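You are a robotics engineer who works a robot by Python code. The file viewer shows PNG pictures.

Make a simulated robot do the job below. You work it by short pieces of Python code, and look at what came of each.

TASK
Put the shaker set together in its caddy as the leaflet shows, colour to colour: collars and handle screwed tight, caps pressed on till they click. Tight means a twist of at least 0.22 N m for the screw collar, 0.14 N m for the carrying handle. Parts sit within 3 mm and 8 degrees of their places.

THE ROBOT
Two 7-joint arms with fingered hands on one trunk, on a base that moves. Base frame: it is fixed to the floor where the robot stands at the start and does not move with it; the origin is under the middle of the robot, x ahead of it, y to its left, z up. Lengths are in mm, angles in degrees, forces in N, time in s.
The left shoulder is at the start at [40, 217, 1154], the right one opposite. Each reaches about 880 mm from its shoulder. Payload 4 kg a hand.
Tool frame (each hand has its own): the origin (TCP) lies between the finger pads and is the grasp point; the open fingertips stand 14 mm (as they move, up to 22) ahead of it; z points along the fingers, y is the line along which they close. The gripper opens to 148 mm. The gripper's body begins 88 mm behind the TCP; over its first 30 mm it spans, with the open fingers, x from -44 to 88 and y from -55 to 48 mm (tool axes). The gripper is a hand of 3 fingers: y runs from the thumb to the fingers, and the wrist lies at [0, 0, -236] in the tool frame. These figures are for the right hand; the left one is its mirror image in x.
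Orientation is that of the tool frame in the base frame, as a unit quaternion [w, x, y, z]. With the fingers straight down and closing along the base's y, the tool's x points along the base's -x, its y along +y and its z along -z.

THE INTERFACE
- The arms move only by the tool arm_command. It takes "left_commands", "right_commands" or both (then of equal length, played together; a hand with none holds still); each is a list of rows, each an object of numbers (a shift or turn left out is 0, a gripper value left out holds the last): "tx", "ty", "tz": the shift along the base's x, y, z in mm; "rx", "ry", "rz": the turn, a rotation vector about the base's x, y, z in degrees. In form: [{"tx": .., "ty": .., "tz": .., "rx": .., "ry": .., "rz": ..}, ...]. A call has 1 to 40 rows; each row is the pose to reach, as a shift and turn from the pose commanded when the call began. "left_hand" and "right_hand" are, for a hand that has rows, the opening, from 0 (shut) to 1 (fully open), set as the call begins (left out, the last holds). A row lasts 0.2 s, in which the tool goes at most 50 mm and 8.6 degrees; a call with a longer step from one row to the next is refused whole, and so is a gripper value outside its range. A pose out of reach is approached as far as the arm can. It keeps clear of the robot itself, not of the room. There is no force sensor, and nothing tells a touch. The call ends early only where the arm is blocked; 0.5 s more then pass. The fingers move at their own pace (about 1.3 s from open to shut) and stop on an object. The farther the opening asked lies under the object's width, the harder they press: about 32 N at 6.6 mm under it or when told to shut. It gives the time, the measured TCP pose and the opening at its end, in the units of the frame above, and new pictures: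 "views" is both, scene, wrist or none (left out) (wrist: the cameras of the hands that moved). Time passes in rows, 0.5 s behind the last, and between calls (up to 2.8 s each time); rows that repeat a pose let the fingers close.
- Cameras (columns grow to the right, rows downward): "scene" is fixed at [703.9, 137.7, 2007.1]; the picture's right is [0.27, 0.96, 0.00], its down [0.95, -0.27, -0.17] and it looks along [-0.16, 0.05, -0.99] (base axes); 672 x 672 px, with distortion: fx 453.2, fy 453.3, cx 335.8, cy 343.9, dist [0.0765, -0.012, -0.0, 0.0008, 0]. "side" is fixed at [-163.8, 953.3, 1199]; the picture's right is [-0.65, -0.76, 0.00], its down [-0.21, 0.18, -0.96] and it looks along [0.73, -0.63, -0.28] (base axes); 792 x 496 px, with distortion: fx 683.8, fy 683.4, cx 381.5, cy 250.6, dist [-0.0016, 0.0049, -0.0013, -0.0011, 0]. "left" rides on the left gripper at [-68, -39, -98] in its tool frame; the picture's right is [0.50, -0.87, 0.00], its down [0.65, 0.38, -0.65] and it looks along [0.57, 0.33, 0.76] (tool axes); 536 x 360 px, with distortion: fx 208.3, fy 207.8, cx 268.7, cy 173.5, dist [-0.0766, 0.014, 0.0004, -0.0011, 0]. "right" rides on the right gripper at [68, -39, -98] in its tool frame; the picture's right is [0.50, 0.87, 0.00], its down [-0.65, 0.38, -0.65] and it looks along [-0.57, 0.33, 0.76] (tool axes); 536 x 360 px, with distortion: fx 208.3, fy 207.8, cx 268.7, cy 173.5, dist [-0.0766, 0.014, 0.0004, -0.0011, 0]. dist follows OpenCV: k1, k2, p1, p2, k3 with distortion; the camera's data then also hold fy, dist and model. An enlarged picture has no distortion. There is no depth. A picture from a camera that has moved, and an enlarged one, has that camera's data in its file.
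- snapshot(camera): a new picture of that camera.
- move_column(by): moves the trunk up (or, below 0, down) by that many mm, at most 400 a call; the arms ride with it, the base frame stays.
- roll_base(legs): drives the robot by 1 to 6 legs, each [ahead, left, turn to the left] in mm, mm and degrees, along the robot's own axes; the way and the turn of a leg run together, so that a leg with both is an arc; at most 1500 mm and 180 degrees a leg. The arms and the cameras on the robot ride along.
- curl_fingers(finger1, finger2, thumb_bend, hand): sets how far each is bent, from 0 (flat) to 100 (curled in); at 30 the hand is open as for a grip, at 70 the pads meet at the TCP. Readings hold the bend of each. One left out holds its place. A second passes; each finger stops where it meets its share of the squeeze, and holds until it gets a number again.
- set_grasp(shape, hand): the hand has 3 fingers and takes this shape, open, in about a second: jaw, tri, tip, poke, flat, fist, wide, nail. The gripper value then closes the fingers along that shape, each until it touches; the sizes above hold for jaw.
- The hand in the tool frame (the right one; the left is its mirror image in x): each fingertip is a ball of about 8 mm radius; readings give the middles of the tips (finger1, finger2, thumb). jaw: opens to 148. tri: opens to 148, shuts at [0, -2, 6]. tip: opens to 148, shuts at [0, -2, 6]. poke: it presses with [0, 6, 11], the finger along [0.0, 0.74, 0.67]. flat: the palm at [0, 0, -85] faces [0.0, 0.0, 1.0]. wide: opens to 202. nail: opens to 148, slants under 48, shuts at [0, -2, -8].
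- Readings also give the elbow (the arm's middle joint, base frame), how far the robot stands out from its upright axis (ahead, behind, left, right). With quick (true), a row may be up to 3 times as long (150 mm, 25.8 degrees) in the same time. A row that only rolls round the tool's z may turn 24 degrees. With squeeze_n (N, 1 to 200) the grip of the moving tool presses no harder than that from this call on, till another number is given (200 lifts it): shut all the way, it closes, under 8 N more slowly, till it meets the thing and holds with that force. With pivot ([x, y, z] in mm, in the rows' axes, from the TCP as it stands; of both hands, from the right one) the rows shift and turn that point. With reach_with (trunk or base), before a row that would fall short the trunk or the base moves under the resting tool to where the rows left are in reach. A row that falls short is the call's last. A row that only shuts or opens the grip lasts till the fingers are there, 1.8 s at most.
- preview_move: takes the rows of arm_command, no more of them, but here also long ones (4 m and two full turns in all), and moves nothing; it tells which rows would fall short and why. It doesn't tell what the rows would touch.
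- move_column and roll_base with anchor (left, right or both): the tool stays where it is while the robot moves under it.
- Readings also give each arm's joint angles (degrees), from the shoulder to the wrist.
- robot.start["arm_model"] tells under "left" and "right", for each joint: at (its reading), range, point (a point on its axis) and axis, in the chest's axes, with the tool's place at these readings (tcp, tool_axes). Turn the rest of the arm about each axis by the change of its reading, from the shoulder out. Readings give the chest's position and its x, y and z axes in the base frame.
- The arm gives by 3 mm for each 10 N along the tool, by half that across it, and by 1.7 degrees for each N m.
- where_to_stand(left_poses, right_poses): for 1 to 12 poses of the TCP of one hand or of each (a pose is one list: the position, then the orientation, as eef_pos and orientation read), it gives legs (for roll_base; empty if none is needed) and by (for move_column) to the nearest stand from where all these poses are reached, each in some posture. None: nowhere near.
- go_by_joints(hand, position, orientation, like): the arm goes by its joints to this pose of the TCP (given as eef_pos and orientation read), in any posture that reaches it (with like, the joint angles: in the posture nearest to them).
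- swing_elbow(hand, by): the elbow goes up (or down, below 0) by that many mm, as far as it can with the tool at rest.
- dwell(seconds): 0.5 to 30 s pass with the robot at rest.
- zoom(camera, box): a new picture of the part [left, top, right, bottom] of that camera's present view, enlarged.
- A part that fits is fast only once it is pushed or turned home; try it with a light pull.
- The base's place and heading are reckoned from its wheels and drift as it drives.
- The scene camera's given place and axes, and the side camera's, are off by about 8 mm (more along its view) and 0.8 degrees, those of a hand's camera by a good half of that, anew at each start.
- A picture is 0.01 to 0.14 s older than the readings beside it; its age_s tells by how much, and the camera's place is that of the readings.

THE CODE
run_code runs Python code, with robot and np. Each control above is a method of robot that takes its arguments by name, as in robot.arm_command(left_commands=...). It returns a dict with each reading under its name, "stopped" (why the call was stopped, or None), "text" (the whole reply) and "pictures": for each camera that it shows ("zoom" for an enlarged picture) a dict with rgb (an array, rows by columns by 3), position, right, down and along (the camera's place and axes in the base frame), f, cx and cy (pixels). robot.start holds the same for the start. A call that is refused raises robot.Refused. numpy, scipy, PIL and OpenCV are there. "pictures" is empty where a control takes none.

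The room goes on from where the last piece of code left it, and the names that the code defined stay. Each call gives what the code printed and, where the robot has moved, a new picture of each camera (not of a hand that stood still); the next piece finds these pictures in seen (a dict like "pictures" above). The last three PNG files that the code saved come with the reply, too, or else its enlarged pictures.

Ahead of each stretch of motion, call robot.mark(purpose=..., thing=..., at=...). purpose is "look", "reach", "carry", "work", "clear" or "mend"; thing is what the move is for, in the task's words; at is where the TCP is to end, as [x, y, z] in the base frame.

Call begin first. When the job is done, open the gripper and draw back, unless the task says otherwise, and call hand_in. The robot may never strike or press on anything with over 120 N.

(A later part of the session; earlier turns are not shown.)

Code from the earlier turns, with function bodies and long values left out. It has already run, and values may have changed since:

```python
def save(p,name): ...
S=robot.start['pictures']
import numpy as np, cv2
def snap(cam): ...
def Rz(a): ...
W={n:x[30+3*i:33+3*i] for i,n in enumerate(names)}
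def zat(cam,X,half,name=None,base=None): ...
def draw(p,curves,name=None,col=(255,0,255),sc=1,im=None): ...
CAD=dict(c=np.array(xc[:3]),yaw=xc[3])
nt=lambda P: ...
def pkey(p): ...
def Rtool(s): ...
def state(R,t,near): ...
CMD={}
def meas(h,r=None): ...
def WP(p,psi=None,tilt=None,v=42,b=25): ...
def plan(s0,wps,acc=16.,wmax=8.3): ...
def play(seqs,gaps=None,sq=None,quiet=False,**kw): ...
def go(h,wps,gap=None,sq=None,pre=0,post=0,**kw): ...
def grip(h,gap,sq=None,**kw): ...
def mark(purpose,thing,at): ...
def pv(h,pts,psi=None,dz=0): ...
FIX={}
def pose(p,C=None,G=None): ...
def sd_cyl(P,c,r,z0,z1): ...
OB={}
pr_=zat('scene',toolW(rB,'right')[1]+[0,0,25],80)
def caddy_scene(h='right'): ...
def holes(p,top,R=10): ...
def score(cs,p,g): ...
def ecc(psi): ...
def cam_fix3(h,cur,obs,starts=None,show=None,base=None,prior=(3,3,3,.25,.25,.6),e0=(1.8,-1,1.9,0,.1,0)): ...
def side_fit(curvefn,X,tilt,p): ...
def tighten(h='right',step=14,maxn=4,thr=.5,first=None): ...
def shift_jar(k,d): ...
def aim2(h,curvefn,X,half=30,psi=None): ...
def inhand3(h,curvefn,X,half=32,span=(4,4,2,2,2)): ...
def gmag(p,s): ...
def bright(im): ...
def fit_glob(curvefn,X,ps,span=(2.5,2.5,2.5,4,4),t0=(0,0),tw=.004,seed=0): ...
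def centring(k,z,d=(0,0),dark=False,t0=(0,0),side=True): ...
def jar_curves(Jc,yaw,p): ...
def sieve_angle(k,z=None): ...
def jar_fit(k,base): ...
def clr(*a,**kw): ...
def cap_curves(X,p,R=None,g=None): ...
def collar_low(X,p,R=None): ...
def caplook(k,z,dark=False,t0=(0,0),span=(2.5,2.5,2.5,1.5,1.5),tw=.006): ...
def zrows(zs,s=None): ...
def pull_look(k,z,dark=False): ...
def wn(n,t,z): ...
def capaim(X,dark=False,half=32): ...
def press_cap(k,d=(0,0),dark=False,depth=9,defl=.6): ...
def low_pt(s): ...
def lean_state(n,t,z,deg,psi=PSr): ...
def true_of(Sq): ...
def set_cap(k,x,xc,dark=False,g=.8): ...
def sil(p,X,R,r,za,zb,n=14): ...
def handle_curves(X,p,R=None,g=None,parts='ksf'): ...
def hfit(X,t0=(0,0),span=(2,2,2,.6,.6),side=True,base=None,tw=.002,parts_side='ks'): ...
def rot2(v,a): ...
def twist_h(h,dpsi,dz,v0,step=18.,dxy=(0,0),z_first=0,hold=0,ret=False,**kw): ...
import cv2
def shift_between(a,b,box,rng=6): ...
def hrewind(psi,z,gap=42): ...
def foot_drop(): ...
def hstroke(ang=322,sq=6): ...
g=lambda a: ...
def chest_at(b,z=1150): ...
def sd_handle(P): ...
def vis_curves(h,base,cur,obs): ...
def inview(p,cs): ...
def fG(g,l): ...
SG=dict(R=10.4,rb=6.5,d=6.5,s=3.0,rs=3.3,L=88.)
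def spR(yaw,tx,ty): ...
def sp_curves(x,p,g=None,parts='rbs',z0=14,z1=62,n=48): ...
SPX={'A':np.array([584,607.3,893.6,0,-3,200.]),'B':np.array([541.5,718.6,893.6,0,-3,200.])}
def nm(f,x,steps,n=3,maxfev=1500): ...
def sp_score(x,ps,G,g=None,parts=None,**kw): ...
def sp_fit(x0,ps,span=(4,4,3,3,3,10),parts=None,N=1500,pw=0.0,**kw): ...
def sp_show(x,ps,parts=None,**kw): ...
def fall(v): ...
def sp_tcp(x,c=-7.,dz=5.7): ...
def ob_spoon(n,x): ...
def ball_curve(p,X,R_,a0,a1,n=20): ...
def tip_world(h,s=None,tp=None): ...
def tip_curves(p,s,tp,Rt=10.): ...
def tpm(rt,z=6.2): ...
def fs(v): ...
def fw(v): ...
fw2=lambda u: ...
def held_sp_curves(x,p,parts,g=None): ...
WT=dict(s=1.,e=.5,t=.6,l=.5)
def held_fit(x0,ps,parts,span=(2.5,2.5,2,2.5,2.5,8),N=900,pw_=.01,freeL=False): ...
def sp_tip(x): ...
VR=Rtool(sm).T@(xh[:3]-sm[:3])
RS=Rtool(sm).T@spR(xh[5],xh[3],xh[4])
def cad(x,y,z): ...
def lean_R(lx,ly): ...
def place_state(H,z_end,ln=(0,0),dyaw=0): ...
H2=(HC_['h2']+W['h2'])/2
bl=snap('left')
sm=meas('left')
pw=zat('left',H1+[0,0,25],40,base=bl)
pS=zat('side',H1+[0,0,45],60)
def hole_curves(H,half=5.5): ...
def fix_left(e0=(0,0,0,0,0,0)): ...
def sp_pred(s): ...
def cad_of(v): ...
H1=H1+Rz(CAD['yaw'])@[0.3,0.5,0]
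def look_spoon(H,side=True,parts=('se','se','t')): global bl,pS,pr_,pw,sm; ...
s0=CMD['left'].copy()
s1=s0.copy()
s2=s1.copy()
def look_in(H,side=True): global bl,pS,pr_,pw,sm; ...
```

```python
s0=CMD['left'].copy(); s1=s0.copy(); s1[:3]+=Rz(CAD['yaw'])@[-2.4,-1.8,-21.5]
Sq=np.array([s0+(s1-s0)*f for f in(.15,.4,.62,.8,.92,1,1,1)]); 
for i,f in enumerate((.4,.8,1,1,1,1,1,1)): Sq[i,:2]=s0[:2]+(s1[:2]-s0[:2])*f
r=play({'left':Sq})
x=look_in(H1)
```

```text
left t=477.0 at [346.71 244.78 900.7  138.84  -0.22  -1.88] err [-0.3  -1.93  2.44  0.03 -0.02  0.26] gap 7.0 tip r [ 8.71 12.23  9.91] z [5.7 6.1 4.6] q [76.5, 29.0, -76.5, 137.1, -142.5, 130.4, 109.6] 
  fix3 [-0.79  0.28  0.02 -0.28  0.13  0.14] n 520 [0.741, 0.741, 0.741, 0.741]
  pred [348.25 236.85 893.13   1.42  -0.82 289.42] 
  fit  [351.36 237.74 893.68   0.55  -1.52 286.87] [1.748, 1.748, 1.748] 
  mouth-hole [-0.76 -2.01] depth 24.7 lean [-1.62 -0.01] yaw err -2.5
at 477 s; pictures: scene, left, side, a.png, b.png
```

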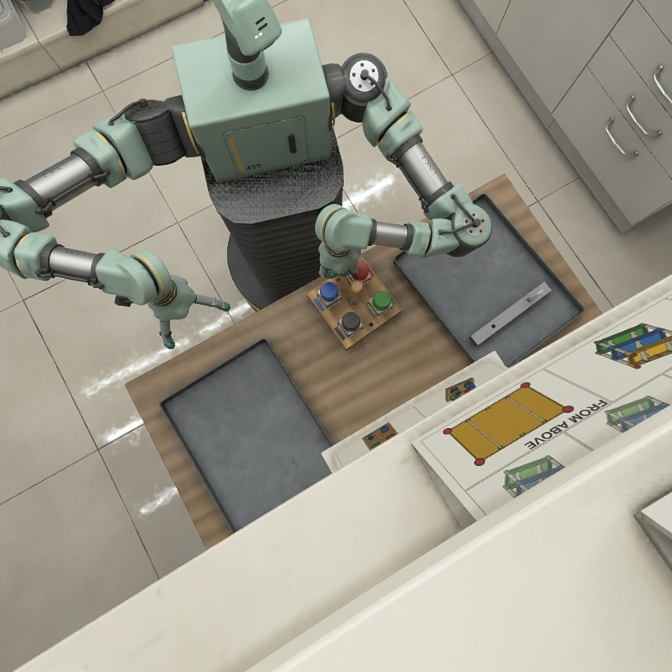

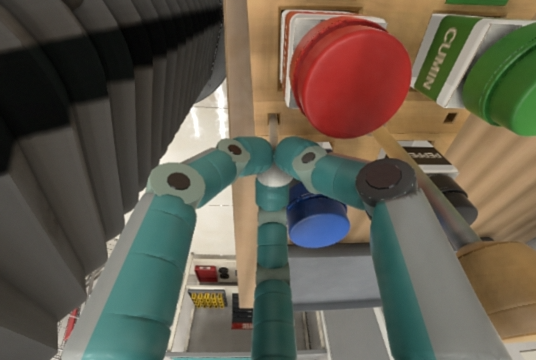

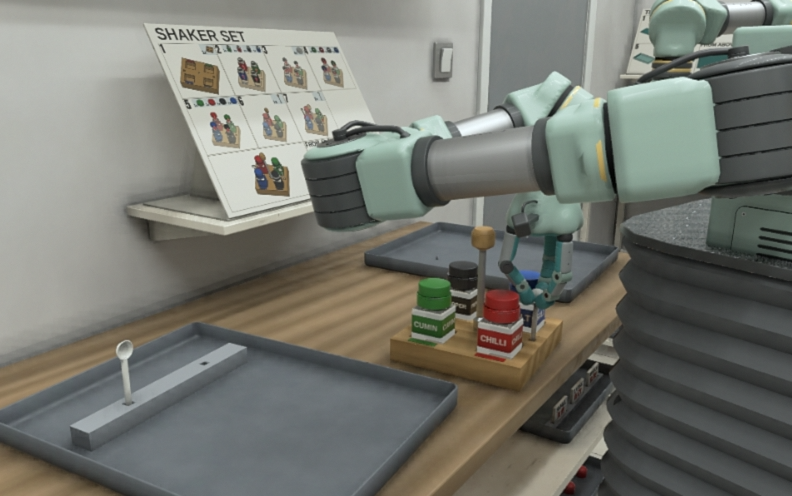

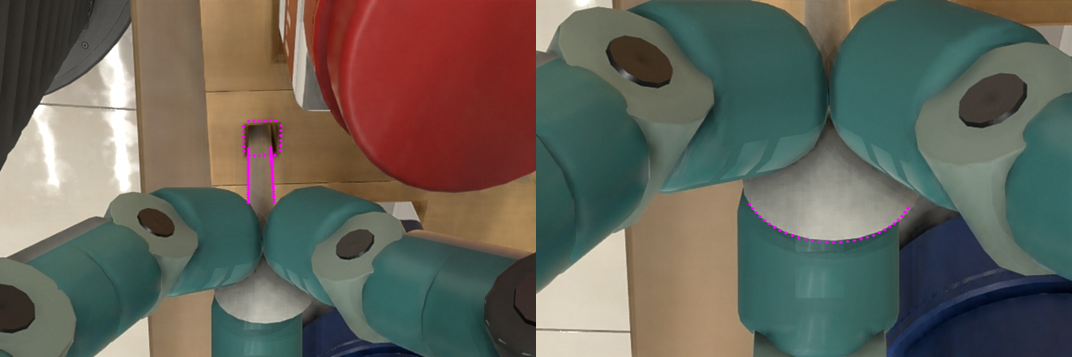

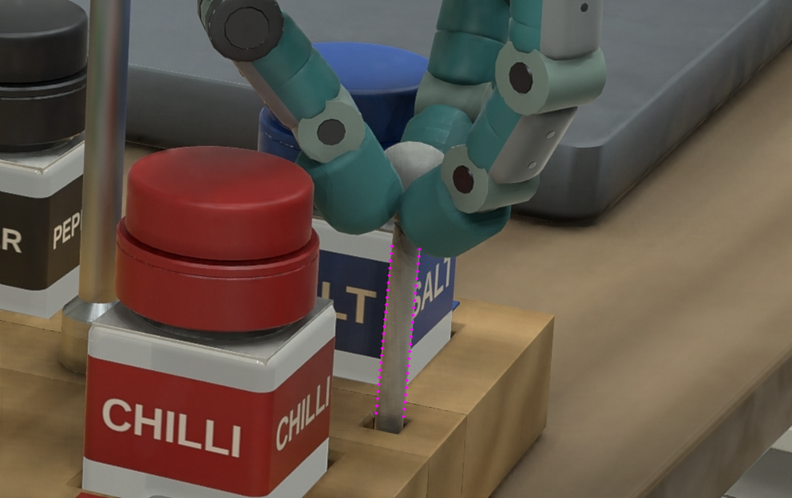

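```python
s0=CMD['left'].copy(); s1=s0.copy(); s1[2]-=1.6
r=play({'left':np.array([s1,s1])})
mark('clear','spoon',s1[:3]+[0,0,40])
s2=s1.copy(); s2[:3]+=Rz(CAD['yaw'])@[0,-1.2,0]
Sq=np.array([s1,s2,s2+[0,0,2,0,0,0],s2+[0,0,8,0,0,0],s2+[0,0,18,0,0,0],s2+[0,0,30,0,0,0],s2+[0,0,38,0,0,0],s2+[0,0,38,0,0,0],s2+[0,0,38,0,0,0]])
r=play({'left':Sq},{'left':22})
bl,e=fix_left(); S['side']=snap('side'); X0=np.r_[H1[:2]+(Rz(CAD['yaw'])@[0,-3.4,0])[:2],892]
pw=zat('left',X0-[0,0,20],45,base=bl); pS=zat('side',X0-[0,0,20],55)
save(cv2.resize(pw['rgb'],None,fx=2,fy=2),'a.png'); save(pS['rgb'],'b.png')
```

```text
left t=477.6 at [346.41 244.78 900.   138.84  -0.37  -1.94] err [-0.6  -1.93  3.34  0.03 -0.17  0.19] gap 7.0 tip r [ 8.01 11.8   9.91] z [4.7 5.2 4.6] q [76.4, 29.1, -76.5, 137.3, -142.7, 130.3, 109.6] 
left t=480.3 at [347.3  243.38 934.   138.69  -0.22  -1.88] err [-0.1  -2.2  -0.66 -0.12 -0.02  0.26] gap 22.8 tip r [18.83 18.84 18.02] z [4.4 5.6 4.7] q [80.4, 28.1, -72.9, 136.8, -137.8, 132.9, 109.3] 
  fix3 [ 0.95 -0.43 -1.03 -0.17  0.11 -0.07] n 556 [0.782, 0.782, 0.782, 0.782]
at 480 s; pictures: scene, left, side, a.png, b.png
```

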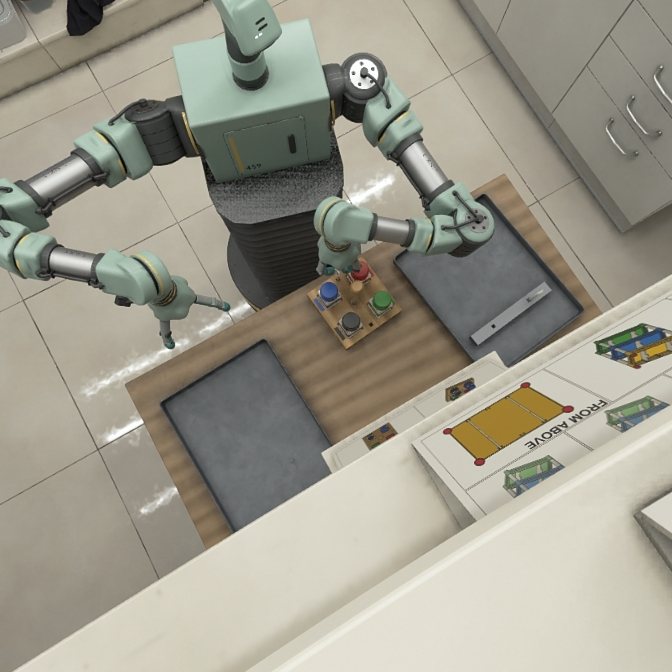

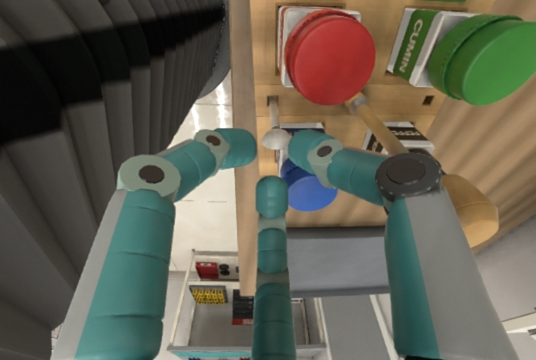

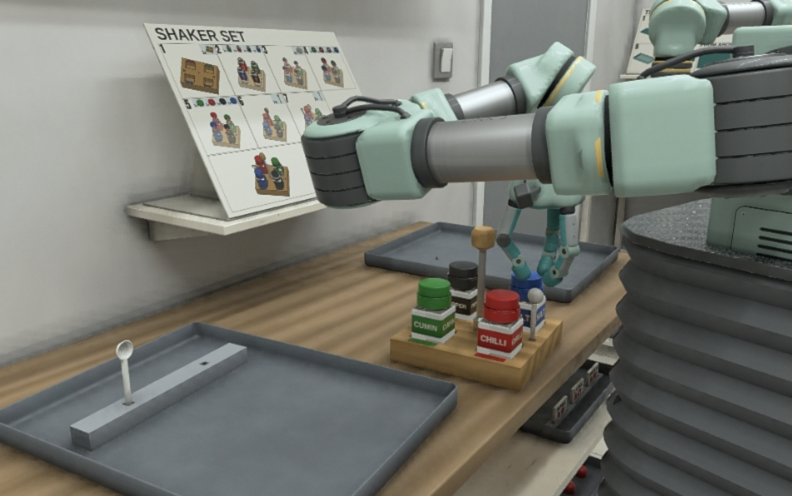

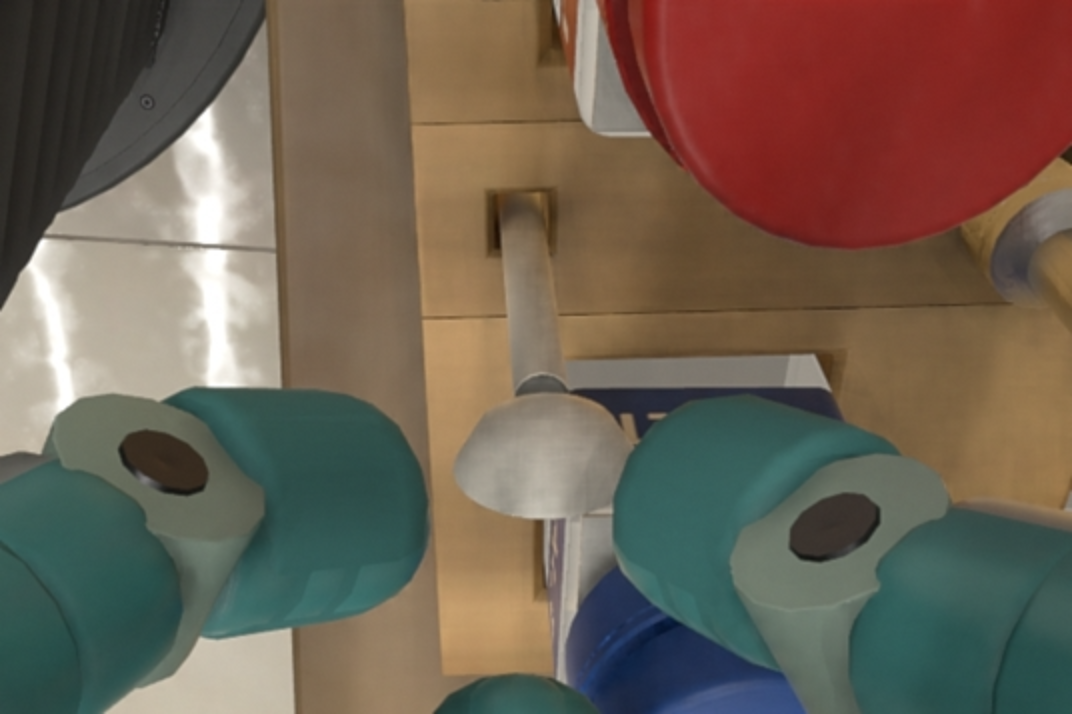

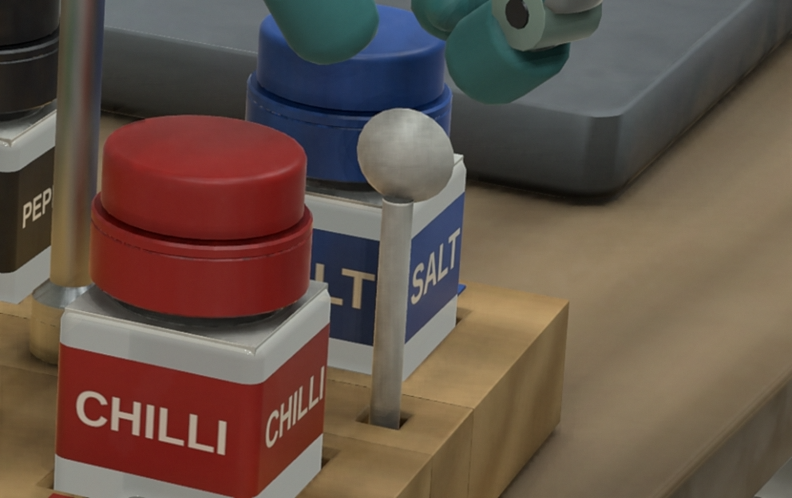

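```python
def stand_curves(x,p,c,g=None):
    g=g or SG; C=np.array(x[:3],float); R=spR(x[5],x[3],x[4]); T=lambda q:C+q@R.T
    ring=lambda r,f,a:np.c_[np.full(len(a),f),r*np.cos(a),r*np.sin(a)]
    if c=='s': return sp_curves(x,p,g,'s',z0=14 if p['cam']=='side' else 22,z1=57)
    if isinstance(c,tuple): return [T(ring(g['Ro'],-.3,np.radians(np.linspace(c[0],c[1],40))))]
SG['Ro']=10.9
def stand_fit(x0,ps,parts,span=(2,2,1.5,2.5,2.5,8),N=700):
    rs=np.random.RandomState(0); G=[[gmag(p,s) for p in ps] for s in(2.5,1.2)]; span=np.r_[span,.4]; x0=np.r_[x0,SG['Ro']]
    f=lambda x,l:-sum(score(stand_curves(x,p,c,dict(SG,Ro=x[6])),p,gg) for p,gg,pa in zip(ps,G[l],parts) for c in pa)+.003*np.sum(((x-x0)/span)**2)
    c=sorted([x0+rs.uniform(-1,1,7)*span for i in range(N)],key=lambda x:f(x,0)); out=[]
    for x in c[:5]:
        for l in(0,1,1): x,fv=nm(lambda y:f(y,l),x,span/4/(1+l),n=1,maxfev=600)
        out.append((fv,x))
    out.sort(key=lambda a:a[0]); x=out[0][1]; u=spR(x[5],x[3],x[4])[:,2]
    print('  fit',x,[(round(-float(o[0]),3),round(float(o[1][5]),1)) for o in out],'\n  lean',np.degrees(cad_of(u)[:2]),'yaw err',round(x[5]-CAD['yaw']-270,1),'end',cad_of(sp_tip(x)-CAD['c']))
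    return x,[draw(p,sum([stand_curves(x,p,c,dict(SG,Ro=x[6])) for c in pa],[])) for p,pa in zip(ps,parts)]
pr_=zat('left',X0,18,base=bl)
xs,ims=stand_fit(np.r_[X0+[1.5,1,0.5],0,1,289],[pw,pr_,pS],[['s'],[(-5,150) if True else 0],['s',(-40,220)]])
save(np.hstack(ims[:2]),'a.png'); save(ims[2],'b.png')
```

```text
fit [353.39 239.9  894.49  -0.21  -0.16 289.07  10.9 ] [(2.725, 289.1), (2.724, 288.9), (2.72, 288.0), (2.72, 288.5), (2.713, 286.0)] 
  lean [-0.08  0.25] yaw err -0.3 end [-75.92  -0.85 -23.97]
at 480 s; pictures: a.png, b.png
```

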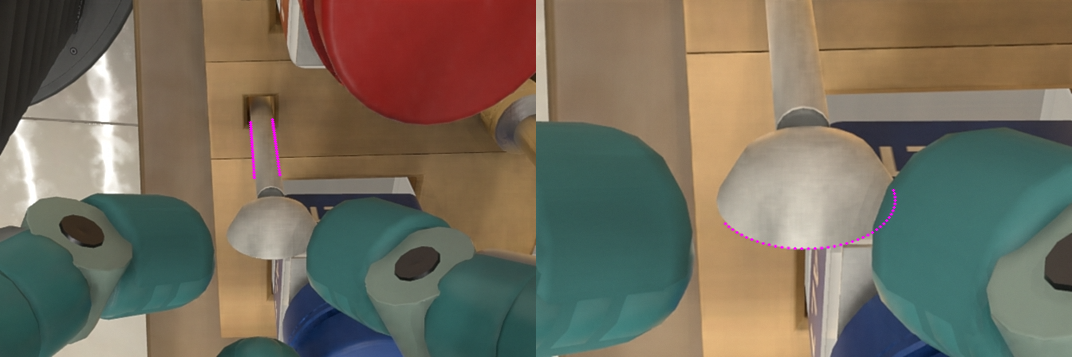

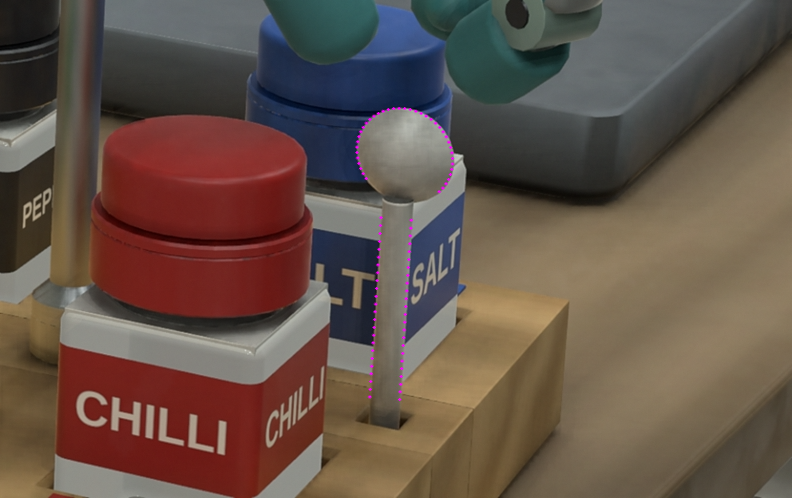

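```python
XS1=xs[:6].copy(); ob_spoon('spoon1',XS1)
def finger_cloud(r,thumb):
    d=np.interp(r,[8,20,28.5],[20,30,37] if thumb else [27,37.5,44.5])-4; B_=np.array([r+.8,0,-6.5]); J=np.array([d,0,-6.5+np.sqrt(19.8**2-(d-B_[0])**2)])
    M=np.array([np.interp(r,[8,20,28.5],[41,48,53]),0,36.]); ax=(J-B_)/19.8; pp=np.array([ax[2],0,-ax[0]]); y=np.array([0,1.,0]); P=[]
    a=np.radians(np.arange(0,360,15)); c,s=np.cos(a)[:,None],np.sin(a)[:,None]
    for t in np.linspace(0,11,5): P.append(B_+ax*t+10*(c*pp+s*y))
    for e in np.radians([20,45,70]): P.append(B_-ax*10.3*np.sin(e)+10.3*np.cos(e)*(c*pp+s*y))
    for w in(-9.5,-5,0,5,9.5): P.append(J+y*w+8*(c*pp+s*ax))
    am=(M-J)/np.linalg.norm(M-J); pm=np.array([am[2],0,-am[0]])
    for t in np.linspace(4,30,7): P.append(J+am*t+8.5*(np.clip(1.3*c,-1,1)*pm+np.clip(1.3*s,-1,1)*y))
    return np.vstack(P)
def hand_cloud(s,rs_):
    """left hand; rs_: single finger, other finger, thumb"""
    Rt=Rtool(s)@Rtool(np.r_[0,0,0,0,0,0.]).T; out=[]
    for r_,az,th in zip(rs_,(150,30,270),(0,0,1)): out.append(s[:3]+finger_cloud(r_,th)@(Rt@Rz(az)).T)
    return out
def cap_gap(P):
    return min(min(sd_cyl(P,W['P'+q],21.25,880,907.2).min(),sd_cyl(P,W['P'+q],23.2,870,894.6).min()) for q in 'grkb')
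s_h1=np.array([346.9,244.7,900,138.84,-.3,-1.9]); print('h1 as done',[round(cap_gap(P),1) for P in hand_cloud(s_h1,(8.5,12,10))],[round(cap_gap(P),1) for P in hand_cloud(s_h1+[.4,-1.1,0,0,0,0],(18.5,)*3)])
VRn=np.array([6.2,5.07,6.45])
for th,dy in((0,0),(8,0),(12,0),(15,0),(12,-4),(15,-5),(18,-4)):
    Rt=lean_R(th,dy)@Rtool(np.r_[0,0,0,139.4,0,0]); o=[]
    for off in((0,0),(1.8,0),(1.8,-1.5)):
        Cc=cad(76+off[0],-3.4+off[1],894); s=state(Rt,Cc-Rt@VRn,139)
        o.append(([round(float(cap_gap(P)),1) for P in hand_cloud(s,(8.5,12,10))[:2]],[round(float(cap_gap(P)),1) for P in hand_cloud(s+np.r_[Rz(CAD['yaw'])@[0,-1.2,0],0,0,0],(18.5,)*3)[:2]]))
    print(th,dy,o)
```

```text
h1 as done [np.float64(9.6), np.float64(25.3), np.float64(8.0)] [np.float64(4.6), np.float64(28.2), np.float64(4.2)]
0 0 [([7.3, -1.7], [1.3, -3.4]), ([8.6, -1.1], [2.8, -3.3]), ([7.6, -0.3], [2.2, -1.8])]
8 0 [([8.7, -0.3], [3.0, -1.3]), ([10.0, 0.3], [4.6, -1.3]), ([9.0, 0.9], [4.0, -0.5])]
12 0 [([9.3, 0.0], [3.8, -0.9]), ([10.7, 0.8], [5.4, -0.3]), ([9.7, 2.2], [4.8, 0.4])]
15 0 [([9.9, 0.9], [4.4, 0.2]), ([11.2, 1.5], [6.0, 0.2]), ([10.3, 2.6], [5.4, 1.4])]
12 -4 [([8.7, 2.1], [3.3, 1.4]), ([10.0, 2.7], [4.9, 1.5]), ([9.1, 3.7], [4.3, 2.4])]
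15 -5 [([9.0, 3.2], [3.7, 2.8]), ([10.4, 3.9], [5.3, 3.3]), ([9.4, 5.1], [4.8, 4.0])]
18 -4 [([9.6, 3.6], [4.4, 3.3]), ([11.0, 4.3], [6.0, 3.8]), ([10.1, 5.4], [5.5, 4.4])]
at 480 s; pictures: none, as the robot has not moved
```

```python
RT2=lean_R(15,-7)@Rtool(np.r_[0,0,0,CAD['yaw']+120,0,0])      # hand for an upright spoon that faces the right way
RSb=RT2.T@Rz(CAD['yaw']+270)
xb=SPX['B']; Rp=Rz(xb[5])@RSb.T
def pickB(x): return state(Rp,x[:3]-Rp@np.array([6.3,3.7,6.]),51)
sB=pickB(xb); print(sB)
pre=sB.copy(); pre[2]+=33
wpsL=[WP([349,248,1006],136,tilt=(0,-1),v=28,b=28),WP([420,400,1006],108,tilt=sB[4:]*.3,v=42,b=60),WP(pre[:3]+[-6,-14,14],sB[3]+2,tilt=sB[4:],v=34,b=14),WP(pre[:3],sB[3],tilt=sB[4:],v=12)]
Sq=plan(CMD['left'],wpsL); print(len(Sq)); print(clr('left',np.vstack([CMD['left'],Sq]),48,show=6)); print(clr('left',np.array([pre,sB]),44,show=4))
print(pv('left',list(Sq)+[sB]))
print(np.round(np.c_[Sq,[nt(s[:3])[0] for s in Sq]],0))
```

```text
[549.32 717.73 896.89  51.2   16.52  -1.1 ]
20
clear [(13.6, 'topr', 'f2.0', (0.0)), (16.6, 'topb', 'f1.0', (0.0)), (18.2, 'handle', 'f2.2', (0.2)), (19.7, 'spoonB', 'f1.0', (20.0)), (23.7, 'spoon1', 'f1.0', (0.0)), (31.3, 'flr', 'f2.0', (0.0))]
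clear [(4.4, 'spoonB', 'f1.0', (1.0)), (52.3, 'bar', 'f2.0', (1.0)), (94.6, 'rimL2', 'f0.0', (1.0)), (98.6, 'rimL1', 'f2.0', (1.0))]
every row is in reach
[[ 348.  246.  949.  138.   -0.   -2.  398.]
 [ 348.  247.  975.  137.   -0.   -1.  398.]
 [ 351.  252.  997.  136.    0.   -1.  402.]
 [ 359.  270. 1006.  132.    1.   -1.  415.]
 [ 371.  296. 1006.  127.    2.   -1.  433.]
 [ 388.  332. 1006.  121.    3.   -1.  458.]
 [ 405.  367. 1006.  114.    4.   -0.  483.]
 [ 420.  401. 1003.  108.    5.   -0.  506.]
 [ 433.  433.  999.  102.    6.   -0.  527.]
 [ 446.  463.  993.   97.    7.   -0.  546.]
 [ 457.  492.  987.   91.    8.   -1.  565.]
 [ 469.  522.  981.   86.   10.   -1.  584.]
 [ 481.  551.  975.   81.   11.   -1.  603.]
 [ 493.  580.  969.   75.   12.   -1.  621.]
 [ 505.  610.  963.   70.   13.   -1.  640.]
 [ 517.  639.  957.   65.   14.   -1.  659.]
 [ 529.  669.  951.   60.   15.   -1.  678.]
 [ 540.  696.  945.   55.   16.   -1.  696.]
 [ 546.  711.  937.   52.   17.   -1.  705.]
 [ 549.  718.  930.   51.   17.   -1.  710.]]
at 480 s; pictures: scene, side
```

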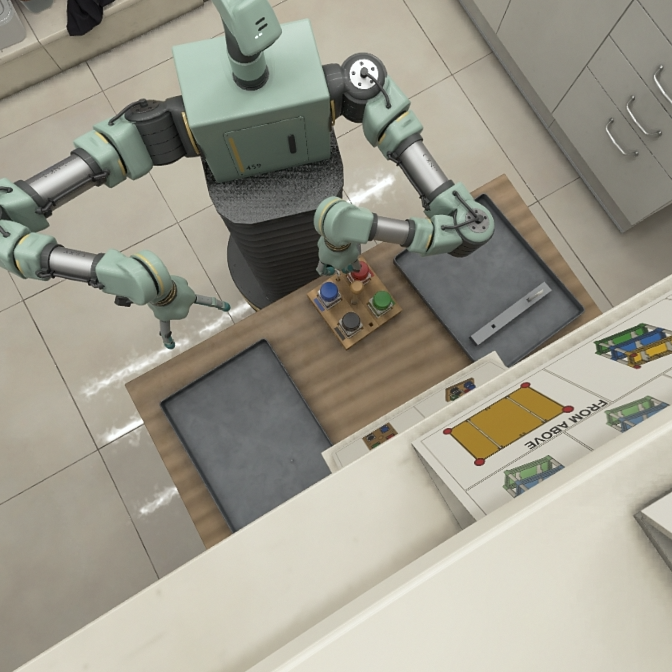

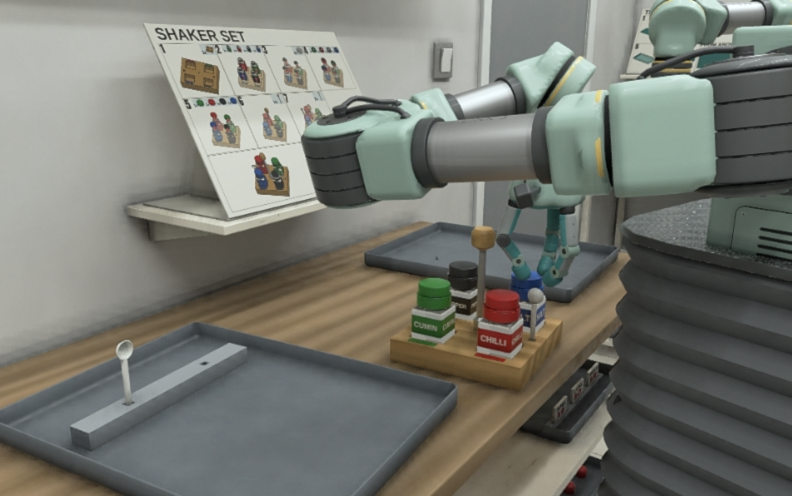

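```python
s2p=state(RT2,cad(77,-4,894)-RT2@VRn,139); print(s2p); t_=pv('left',[np.r_[s2p[:2],1010,s2p[3:]],s2p]); print(t_)
assert 'every row' in t_
mark('reach','spoon',sB[:3])
r=go('left',wpsL,gap=48,post=2)
bl=snap('left'); S['side']=snap('side'); sm=meas('left'); FIX[pkey(bl)]=np.array([-1.4,0.5,0.5,0,0,0])
pw=zat('left',xb[:3]-[0,0,15],50,base=bl); pS=zat('side',xb[:3]+[0,0,5],50)
save(cv2.resize(draw(pw,stand_curves(xb,pw,'s')+stand_curves(xb,pw,(0,180))+tip_curves(pw,sm,tpm(35.6),10.96)),None,fx=2,fy=2),'a.png'); save(draw(pS,sp_curves(xb,pS,None,'rs')+tip_curves(pS,sm,tpm(35.6),10.96)),'b.png')
```

```text
[498.33 298.26 900.8  139.38   1.63  16.47]
every row is in reach
left t=485.6 at [549.42 717.29 930.5   51.43  16.59  -0.84] err [ 0.1  -0.44  0.61  0.23  0.08  0.26] gap 47.3 tip r [32.52 32.07 32.2 ] z [5.3 6.  6.1] q [103.7, 62.3, -110.1, 73.8, -131.4, 105.2, -58.3]
at 486 s; pictures: scene, left, side, a.png, b.png
```

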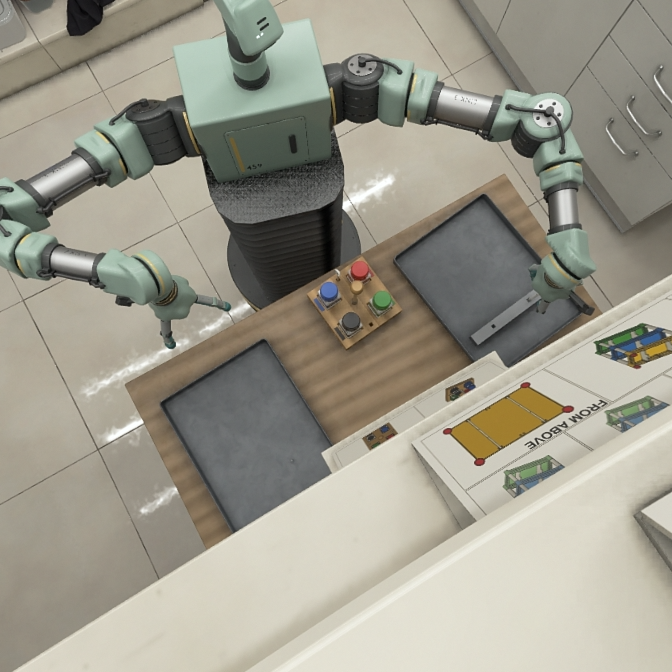

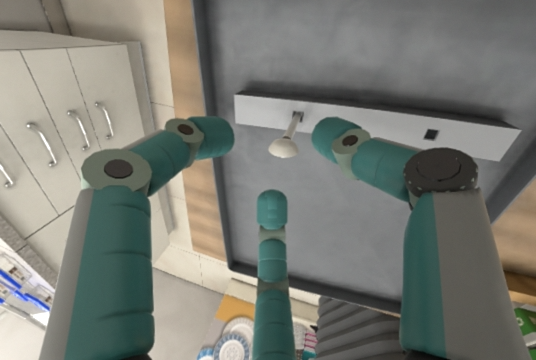

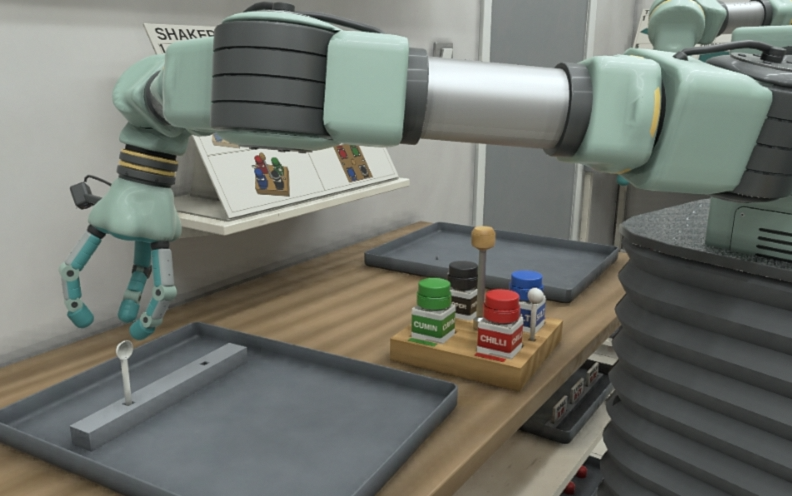

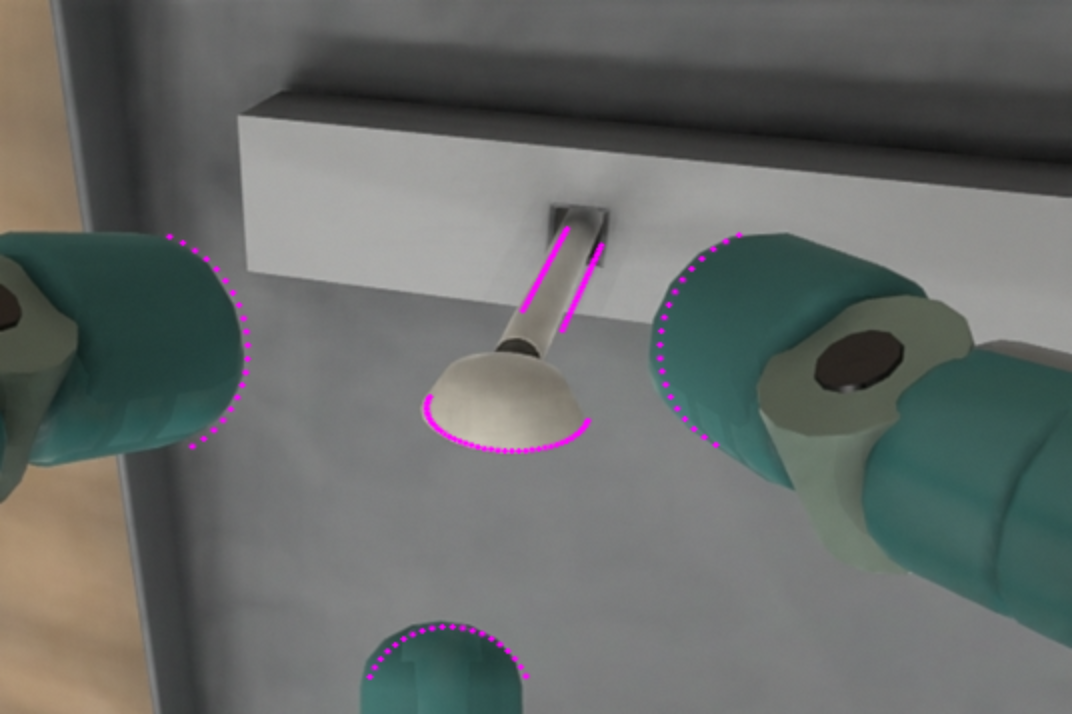

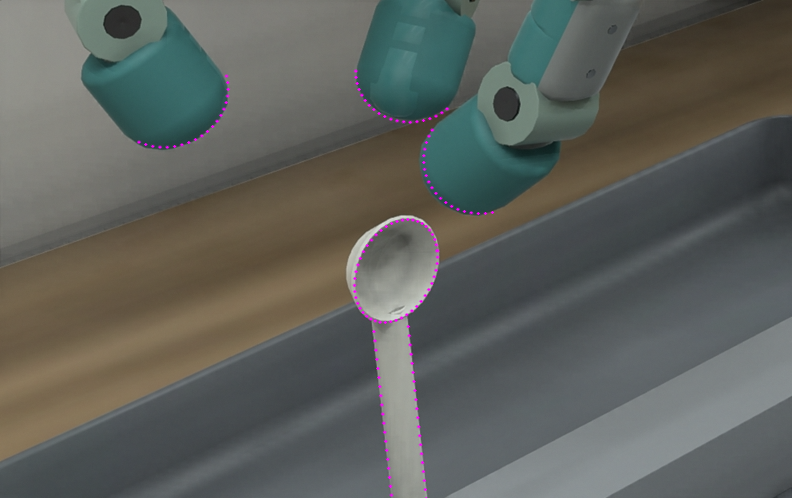

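```python
s0=CMD['left'].copy(); s1=sB.copy(); s1[:3]+=[0.1,0.5,-0.6]
Sq=np.array([s0+(s1-s0)*f for f in(.25,.6,.88,1,1)])
r=play({'left':Sq},{'left':42})
r=grip('left',0,6)
bl=snap('left'); S['side']=snap('side'); sm=meas('left'); FIX[pkey(bl)]=np.array([-1.4,0.5,0.5,0,0,0])
pw=zat('left',xb[:3]-[0,0,20],50,base=bl); pS=zat('side',xb[:3]-[0,0,25],55)
save(cv2.resize(pw['rgb'],None,fx=2,fy=2),'a.png'); save(pS['rgb'],'b.png'); print(r['left_fingertips'])
```

```text
left t=486.7 at [549.41 717.19 896.2   51.43  16.7   -0.79] err [-0.   -1.04 -0.09  0.23  0.18  0.31] gap 41.8 tip r [28.45 29.33 29.6 ] z [5.9 6.1 6.2] q [98.9, 62.4, -108.9, 73.5, -130.5, 100.5, -55.2] 
left t=488.7 at [549.21 717.19 896.1   51.43  16.59  -0.84] err [-0.2  -1.04 -0.19  0.23  0.08  0.26] gap 6.7 tip r [ 8.85 11.15 10.9 ] z [5.7 6.3 5.1] q [98.9, 62.4, -108.9, 73.6, -130.5, 100.5, -55.1] 
[[-7.9, 4.0, 5.7], [9.7, 5.5, 6.3], [0.0, -10.9, 5.1]]
at 489 s; pictures: scene, left, side, a.png, b.png
```

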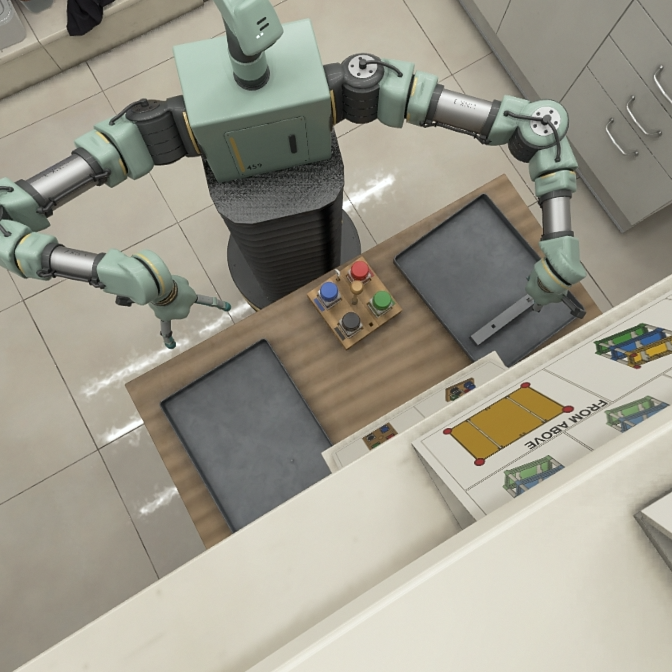

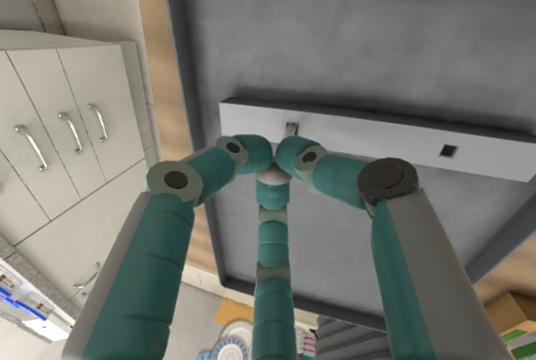

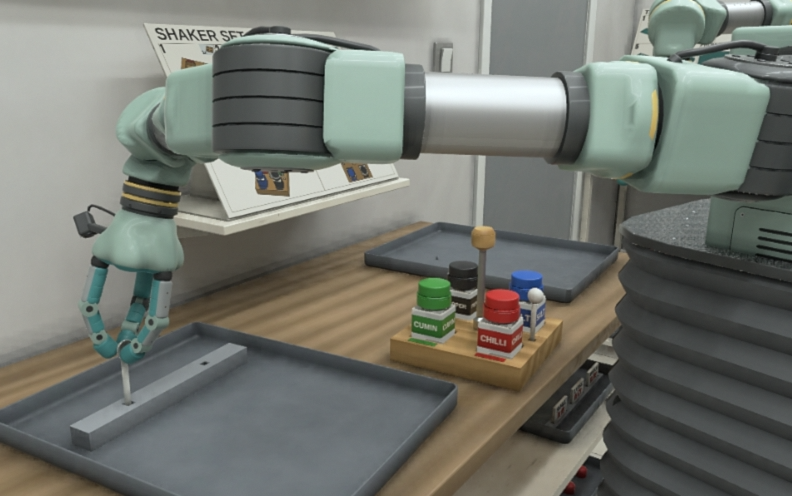

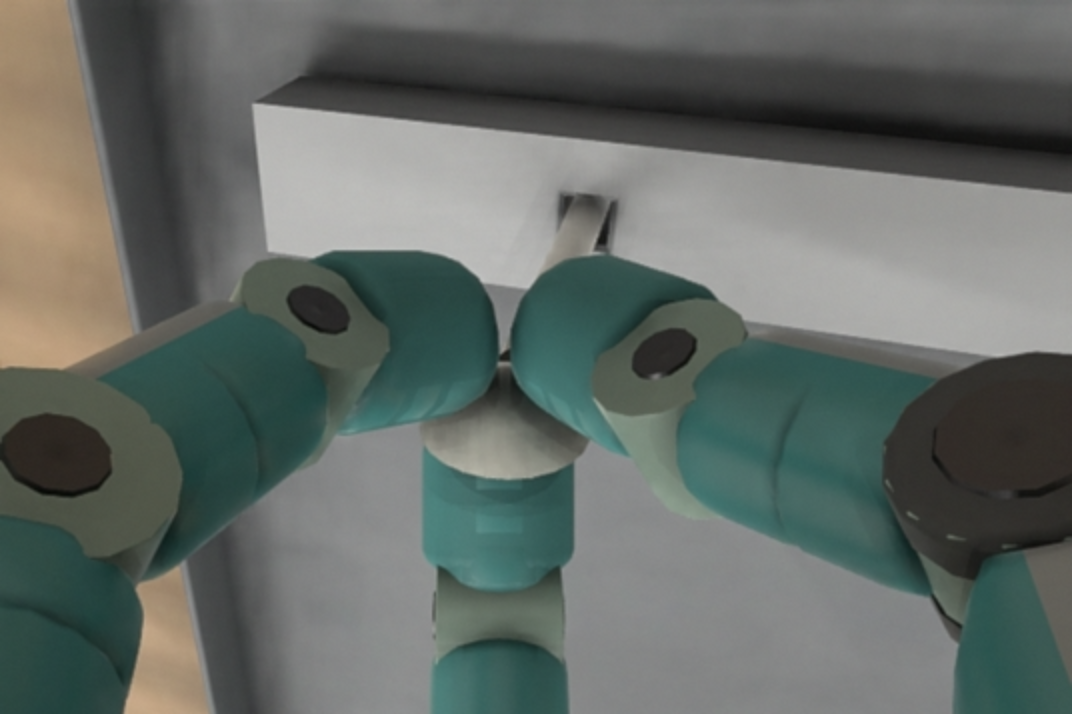

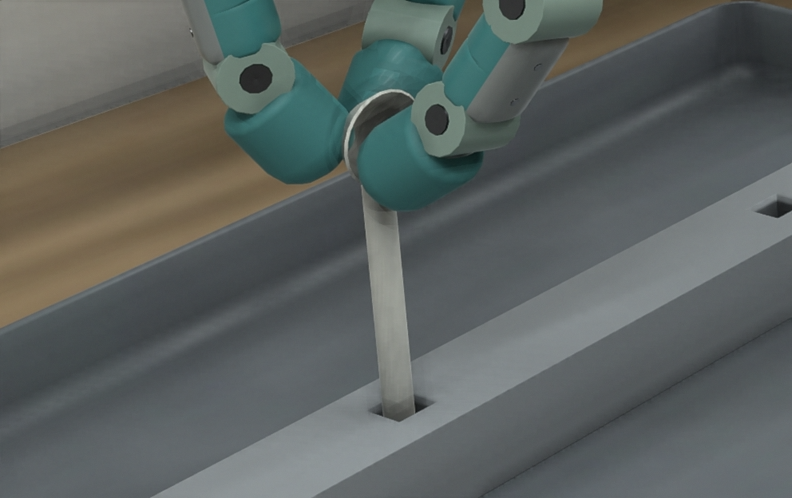

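```python
OB.pop('spoonB',None)
mark('carry','spoon',s2p[:3])
u=np.array([-.045,.008,1.]); s0=CMD['left'].copy(); d=np.r_[u*36,0,0,0]
r=play({'left':np.array([s0+d*f for f in(.1,.3,.55,.8,1,1,1)])})
bl=snap('left'); S['side']=snap('side'); sm=meas('left'); FIX[pkey(bl)]=np.array([-1.4,0.5,0.5,0,0,0]); X=sm[:3]+Rtool(sm)@VRn
pw=zat('left',X-[0,0,50],40,base=bl); pr_=zat('left',X,22,base=bl); pS=zat('side',X-[0,0,40],60)
_hs=held_sp_curves
def held_sp_curves(x,p,parts,g=None):
    g=g or SG
    if 'S' in parts: return sp_curves(x,p,g,'s',z0=g['L']-ZS[0],z1=g['L']-2.5)+_hs(x,p,parts.replace('S',''),g)
    return _hs(x,p,parts,g)
ZS=[34]; WT['S']=.7
xh,e=held_fit(np.r_[X,0,-2,201],[pS,pw,pr_],['sel','Se','t'],span=(2.5,2.5,2,3,3,8)); print(xh,e)
save(draw(pS,held_sp_curves(xh,pS,'sel')),'b.png'); save(np.hstack([draw(pw,held_sp_curves(xh,pw,'Se')),draw(pr_,held_sp_curves(xh,pr_,'t'))]),'a.png')
VT=Rtool(sm).T@(sp_tip(xh)-sm[:3]); VR=Rtool(sm).T@(xh[:3]-sm[:3]); RS=Rtool(sm).T@spR(xh[5],xh[3],xh[4]); print('in hand: rim',VR,'tip',VT)
print(place_state(H2,808,(1.5,-1)), s2p)
```

```text
left t=490.2 at [547.92 718.7  932.3   51.43  16.59  -0.84] err [0.12 0.17 0.01 0.23 0.08 0.26] gap 6.2 tip r [ 9.07 12.14 10.9 ] z [6.8 5.9 5.1] q [104.0, 62.8, -110.1, 74.2, -131.7, 105.6, -58.6] 
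[541.32 717.03 925.8    3.33  -5.43 200.35] [2.421, 2.41, 2.41, 2.409, 2.392]
in hand: rim [6.86 3.09 5.66] tip [ 14.99 -16.21  88.92]
[496.9  297.01 899.54 139.81  -3.8   15.1 ] [498.33 298.26 900.8  139.38   1.63  16.47]
at 490 s; pictures: scene, left, side, b.png, a.png
```

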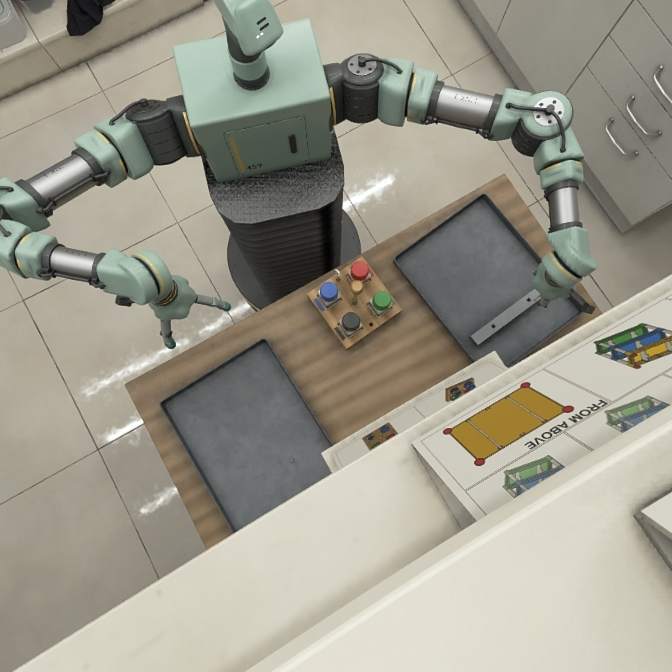

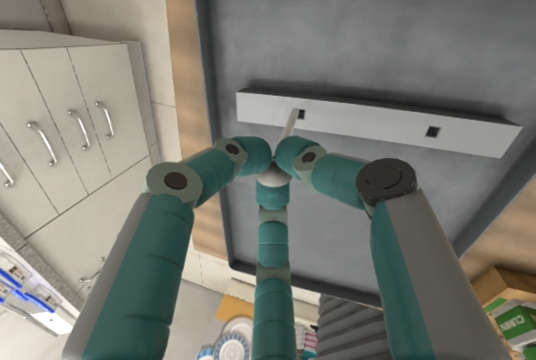

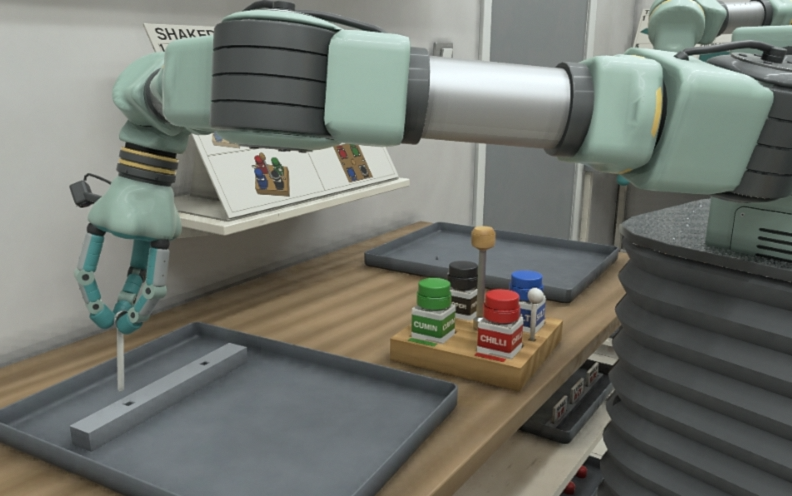

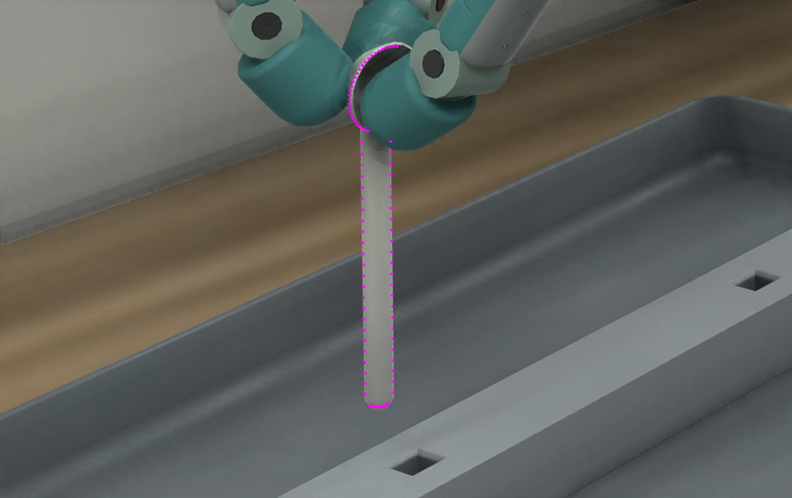

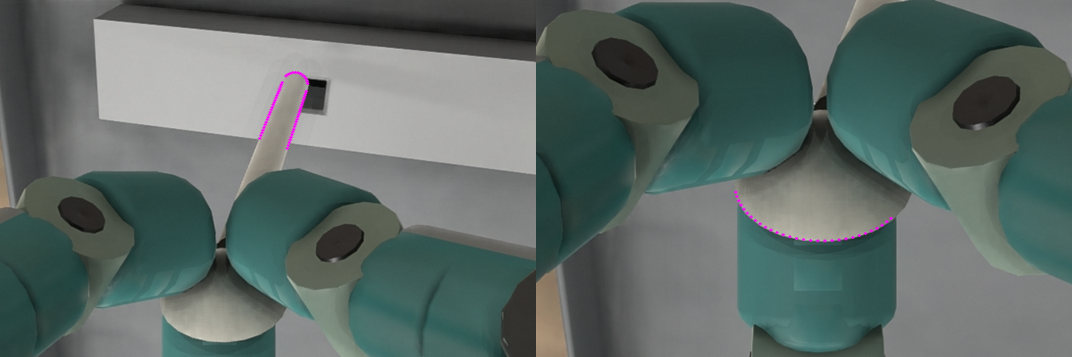

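```python
Rc_,tc_=pose(bl); CC=Rc_.T@(xh[:3]-tc_); RSC=Rc_.T@spR(xh[5],xh[3],xh[4])
stem=np.array([VT+RS[:,2]*z for z in np.arange(0,80,5)]); HSs=(stem,np.full(len(stem),3.4))
def upright(P,yaw):
    return state(Rz(yaw)@RS.T,np.array(P,float),90)
LN2=(1.,-1.)
sH=place_state(H2,839,LN2); print(sH)
m1=upright([545,640,948],215); m2=upright(cad(103,115,948),268); m3=upright(cad(97,25,942),287)
wpsL=[WP(m1[:3],m1[3],tilt=m1[4:],v=40,b=50),WP(m2[:3],m2[3],tilt=m2[4:],v=34,b=45),WP(m3[:3],m3[3],tilt=m3[4:],v=18,b=14),WP(sH[:3]+[0,0,3],sH[3],tilt=sH[4:],v=9,b=2),WP(sH[:3],sH[3],tilt=sH[4:],v=4)]
Sq=plan(CMD['left'],wpsL); print(len(Sq)); print(clr('left',np.vstack([CMD['left'],Sq]),8,held=HSs,show=7))
print(pv('left',list(Sq)+[s2p]))
print(np.round(np.c_[Sq,[nt(s[:3])[0] for s in Sq]],0))
```

```text
[496.94 296.45 930.56 139.82  -3.63  14.63]
19
clear [(2.9, 'caddy', 'held', (19.0)), (12.9, 'bar', 'held', (0.0)), (19.0, 'jg', 'held', (16.5)), (19.9, 'topg', 'f0.0', (19.0)), (19.9, 'topk', 'f1.0', (19.0)), (21.9, 'jk', 'held', (19.0)), (27.8, 'flg', 'held', (13.5))]
every row is in reach
[[547. 704. 935.  54.  16.   1. 704.]
 [546. 675. 941.  59.  14.   4. 696.]
 [542. 639. 946.  66.  12.   7. 683.]
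 [535. 605. 948.  73.  10.   9. 668.]
 [527. 573. 948.  81.   9.  10. 652.]
 [518. 541. 948.  88.   7.  10. 636.]
 [510. 510. 948.  96.   6.  11. 620.]
 [501. 478. 948. 103.   4.  12. 603.]
 [493. 446. 948. 110.   3.  13. 588.]
 [489. 418. 947. 117.   1.  14. 577.]
 [490. 394. 947. 122.  -0.  14. 572.]
 [493. 374. 945. 126.  -1.  14. 570.]
 [498. 357. 944. 130.  -2.  14. 571.]
 [503. 341. 943. 134.  -3.  14. 571.]
 [505. 325. 941. 137.  -3.  14. 570.]
 [503. 315. 939. 138.  -4.  14. 565.]
 [501. 307. 937. 139.  -4.  14. 561.]
 [498. 299. 934. 140.  -4.  15. 556.]
 [497. 296. 931. 140.  -4.  15. 555.]]
at 490 s; pictures: scene, side
```

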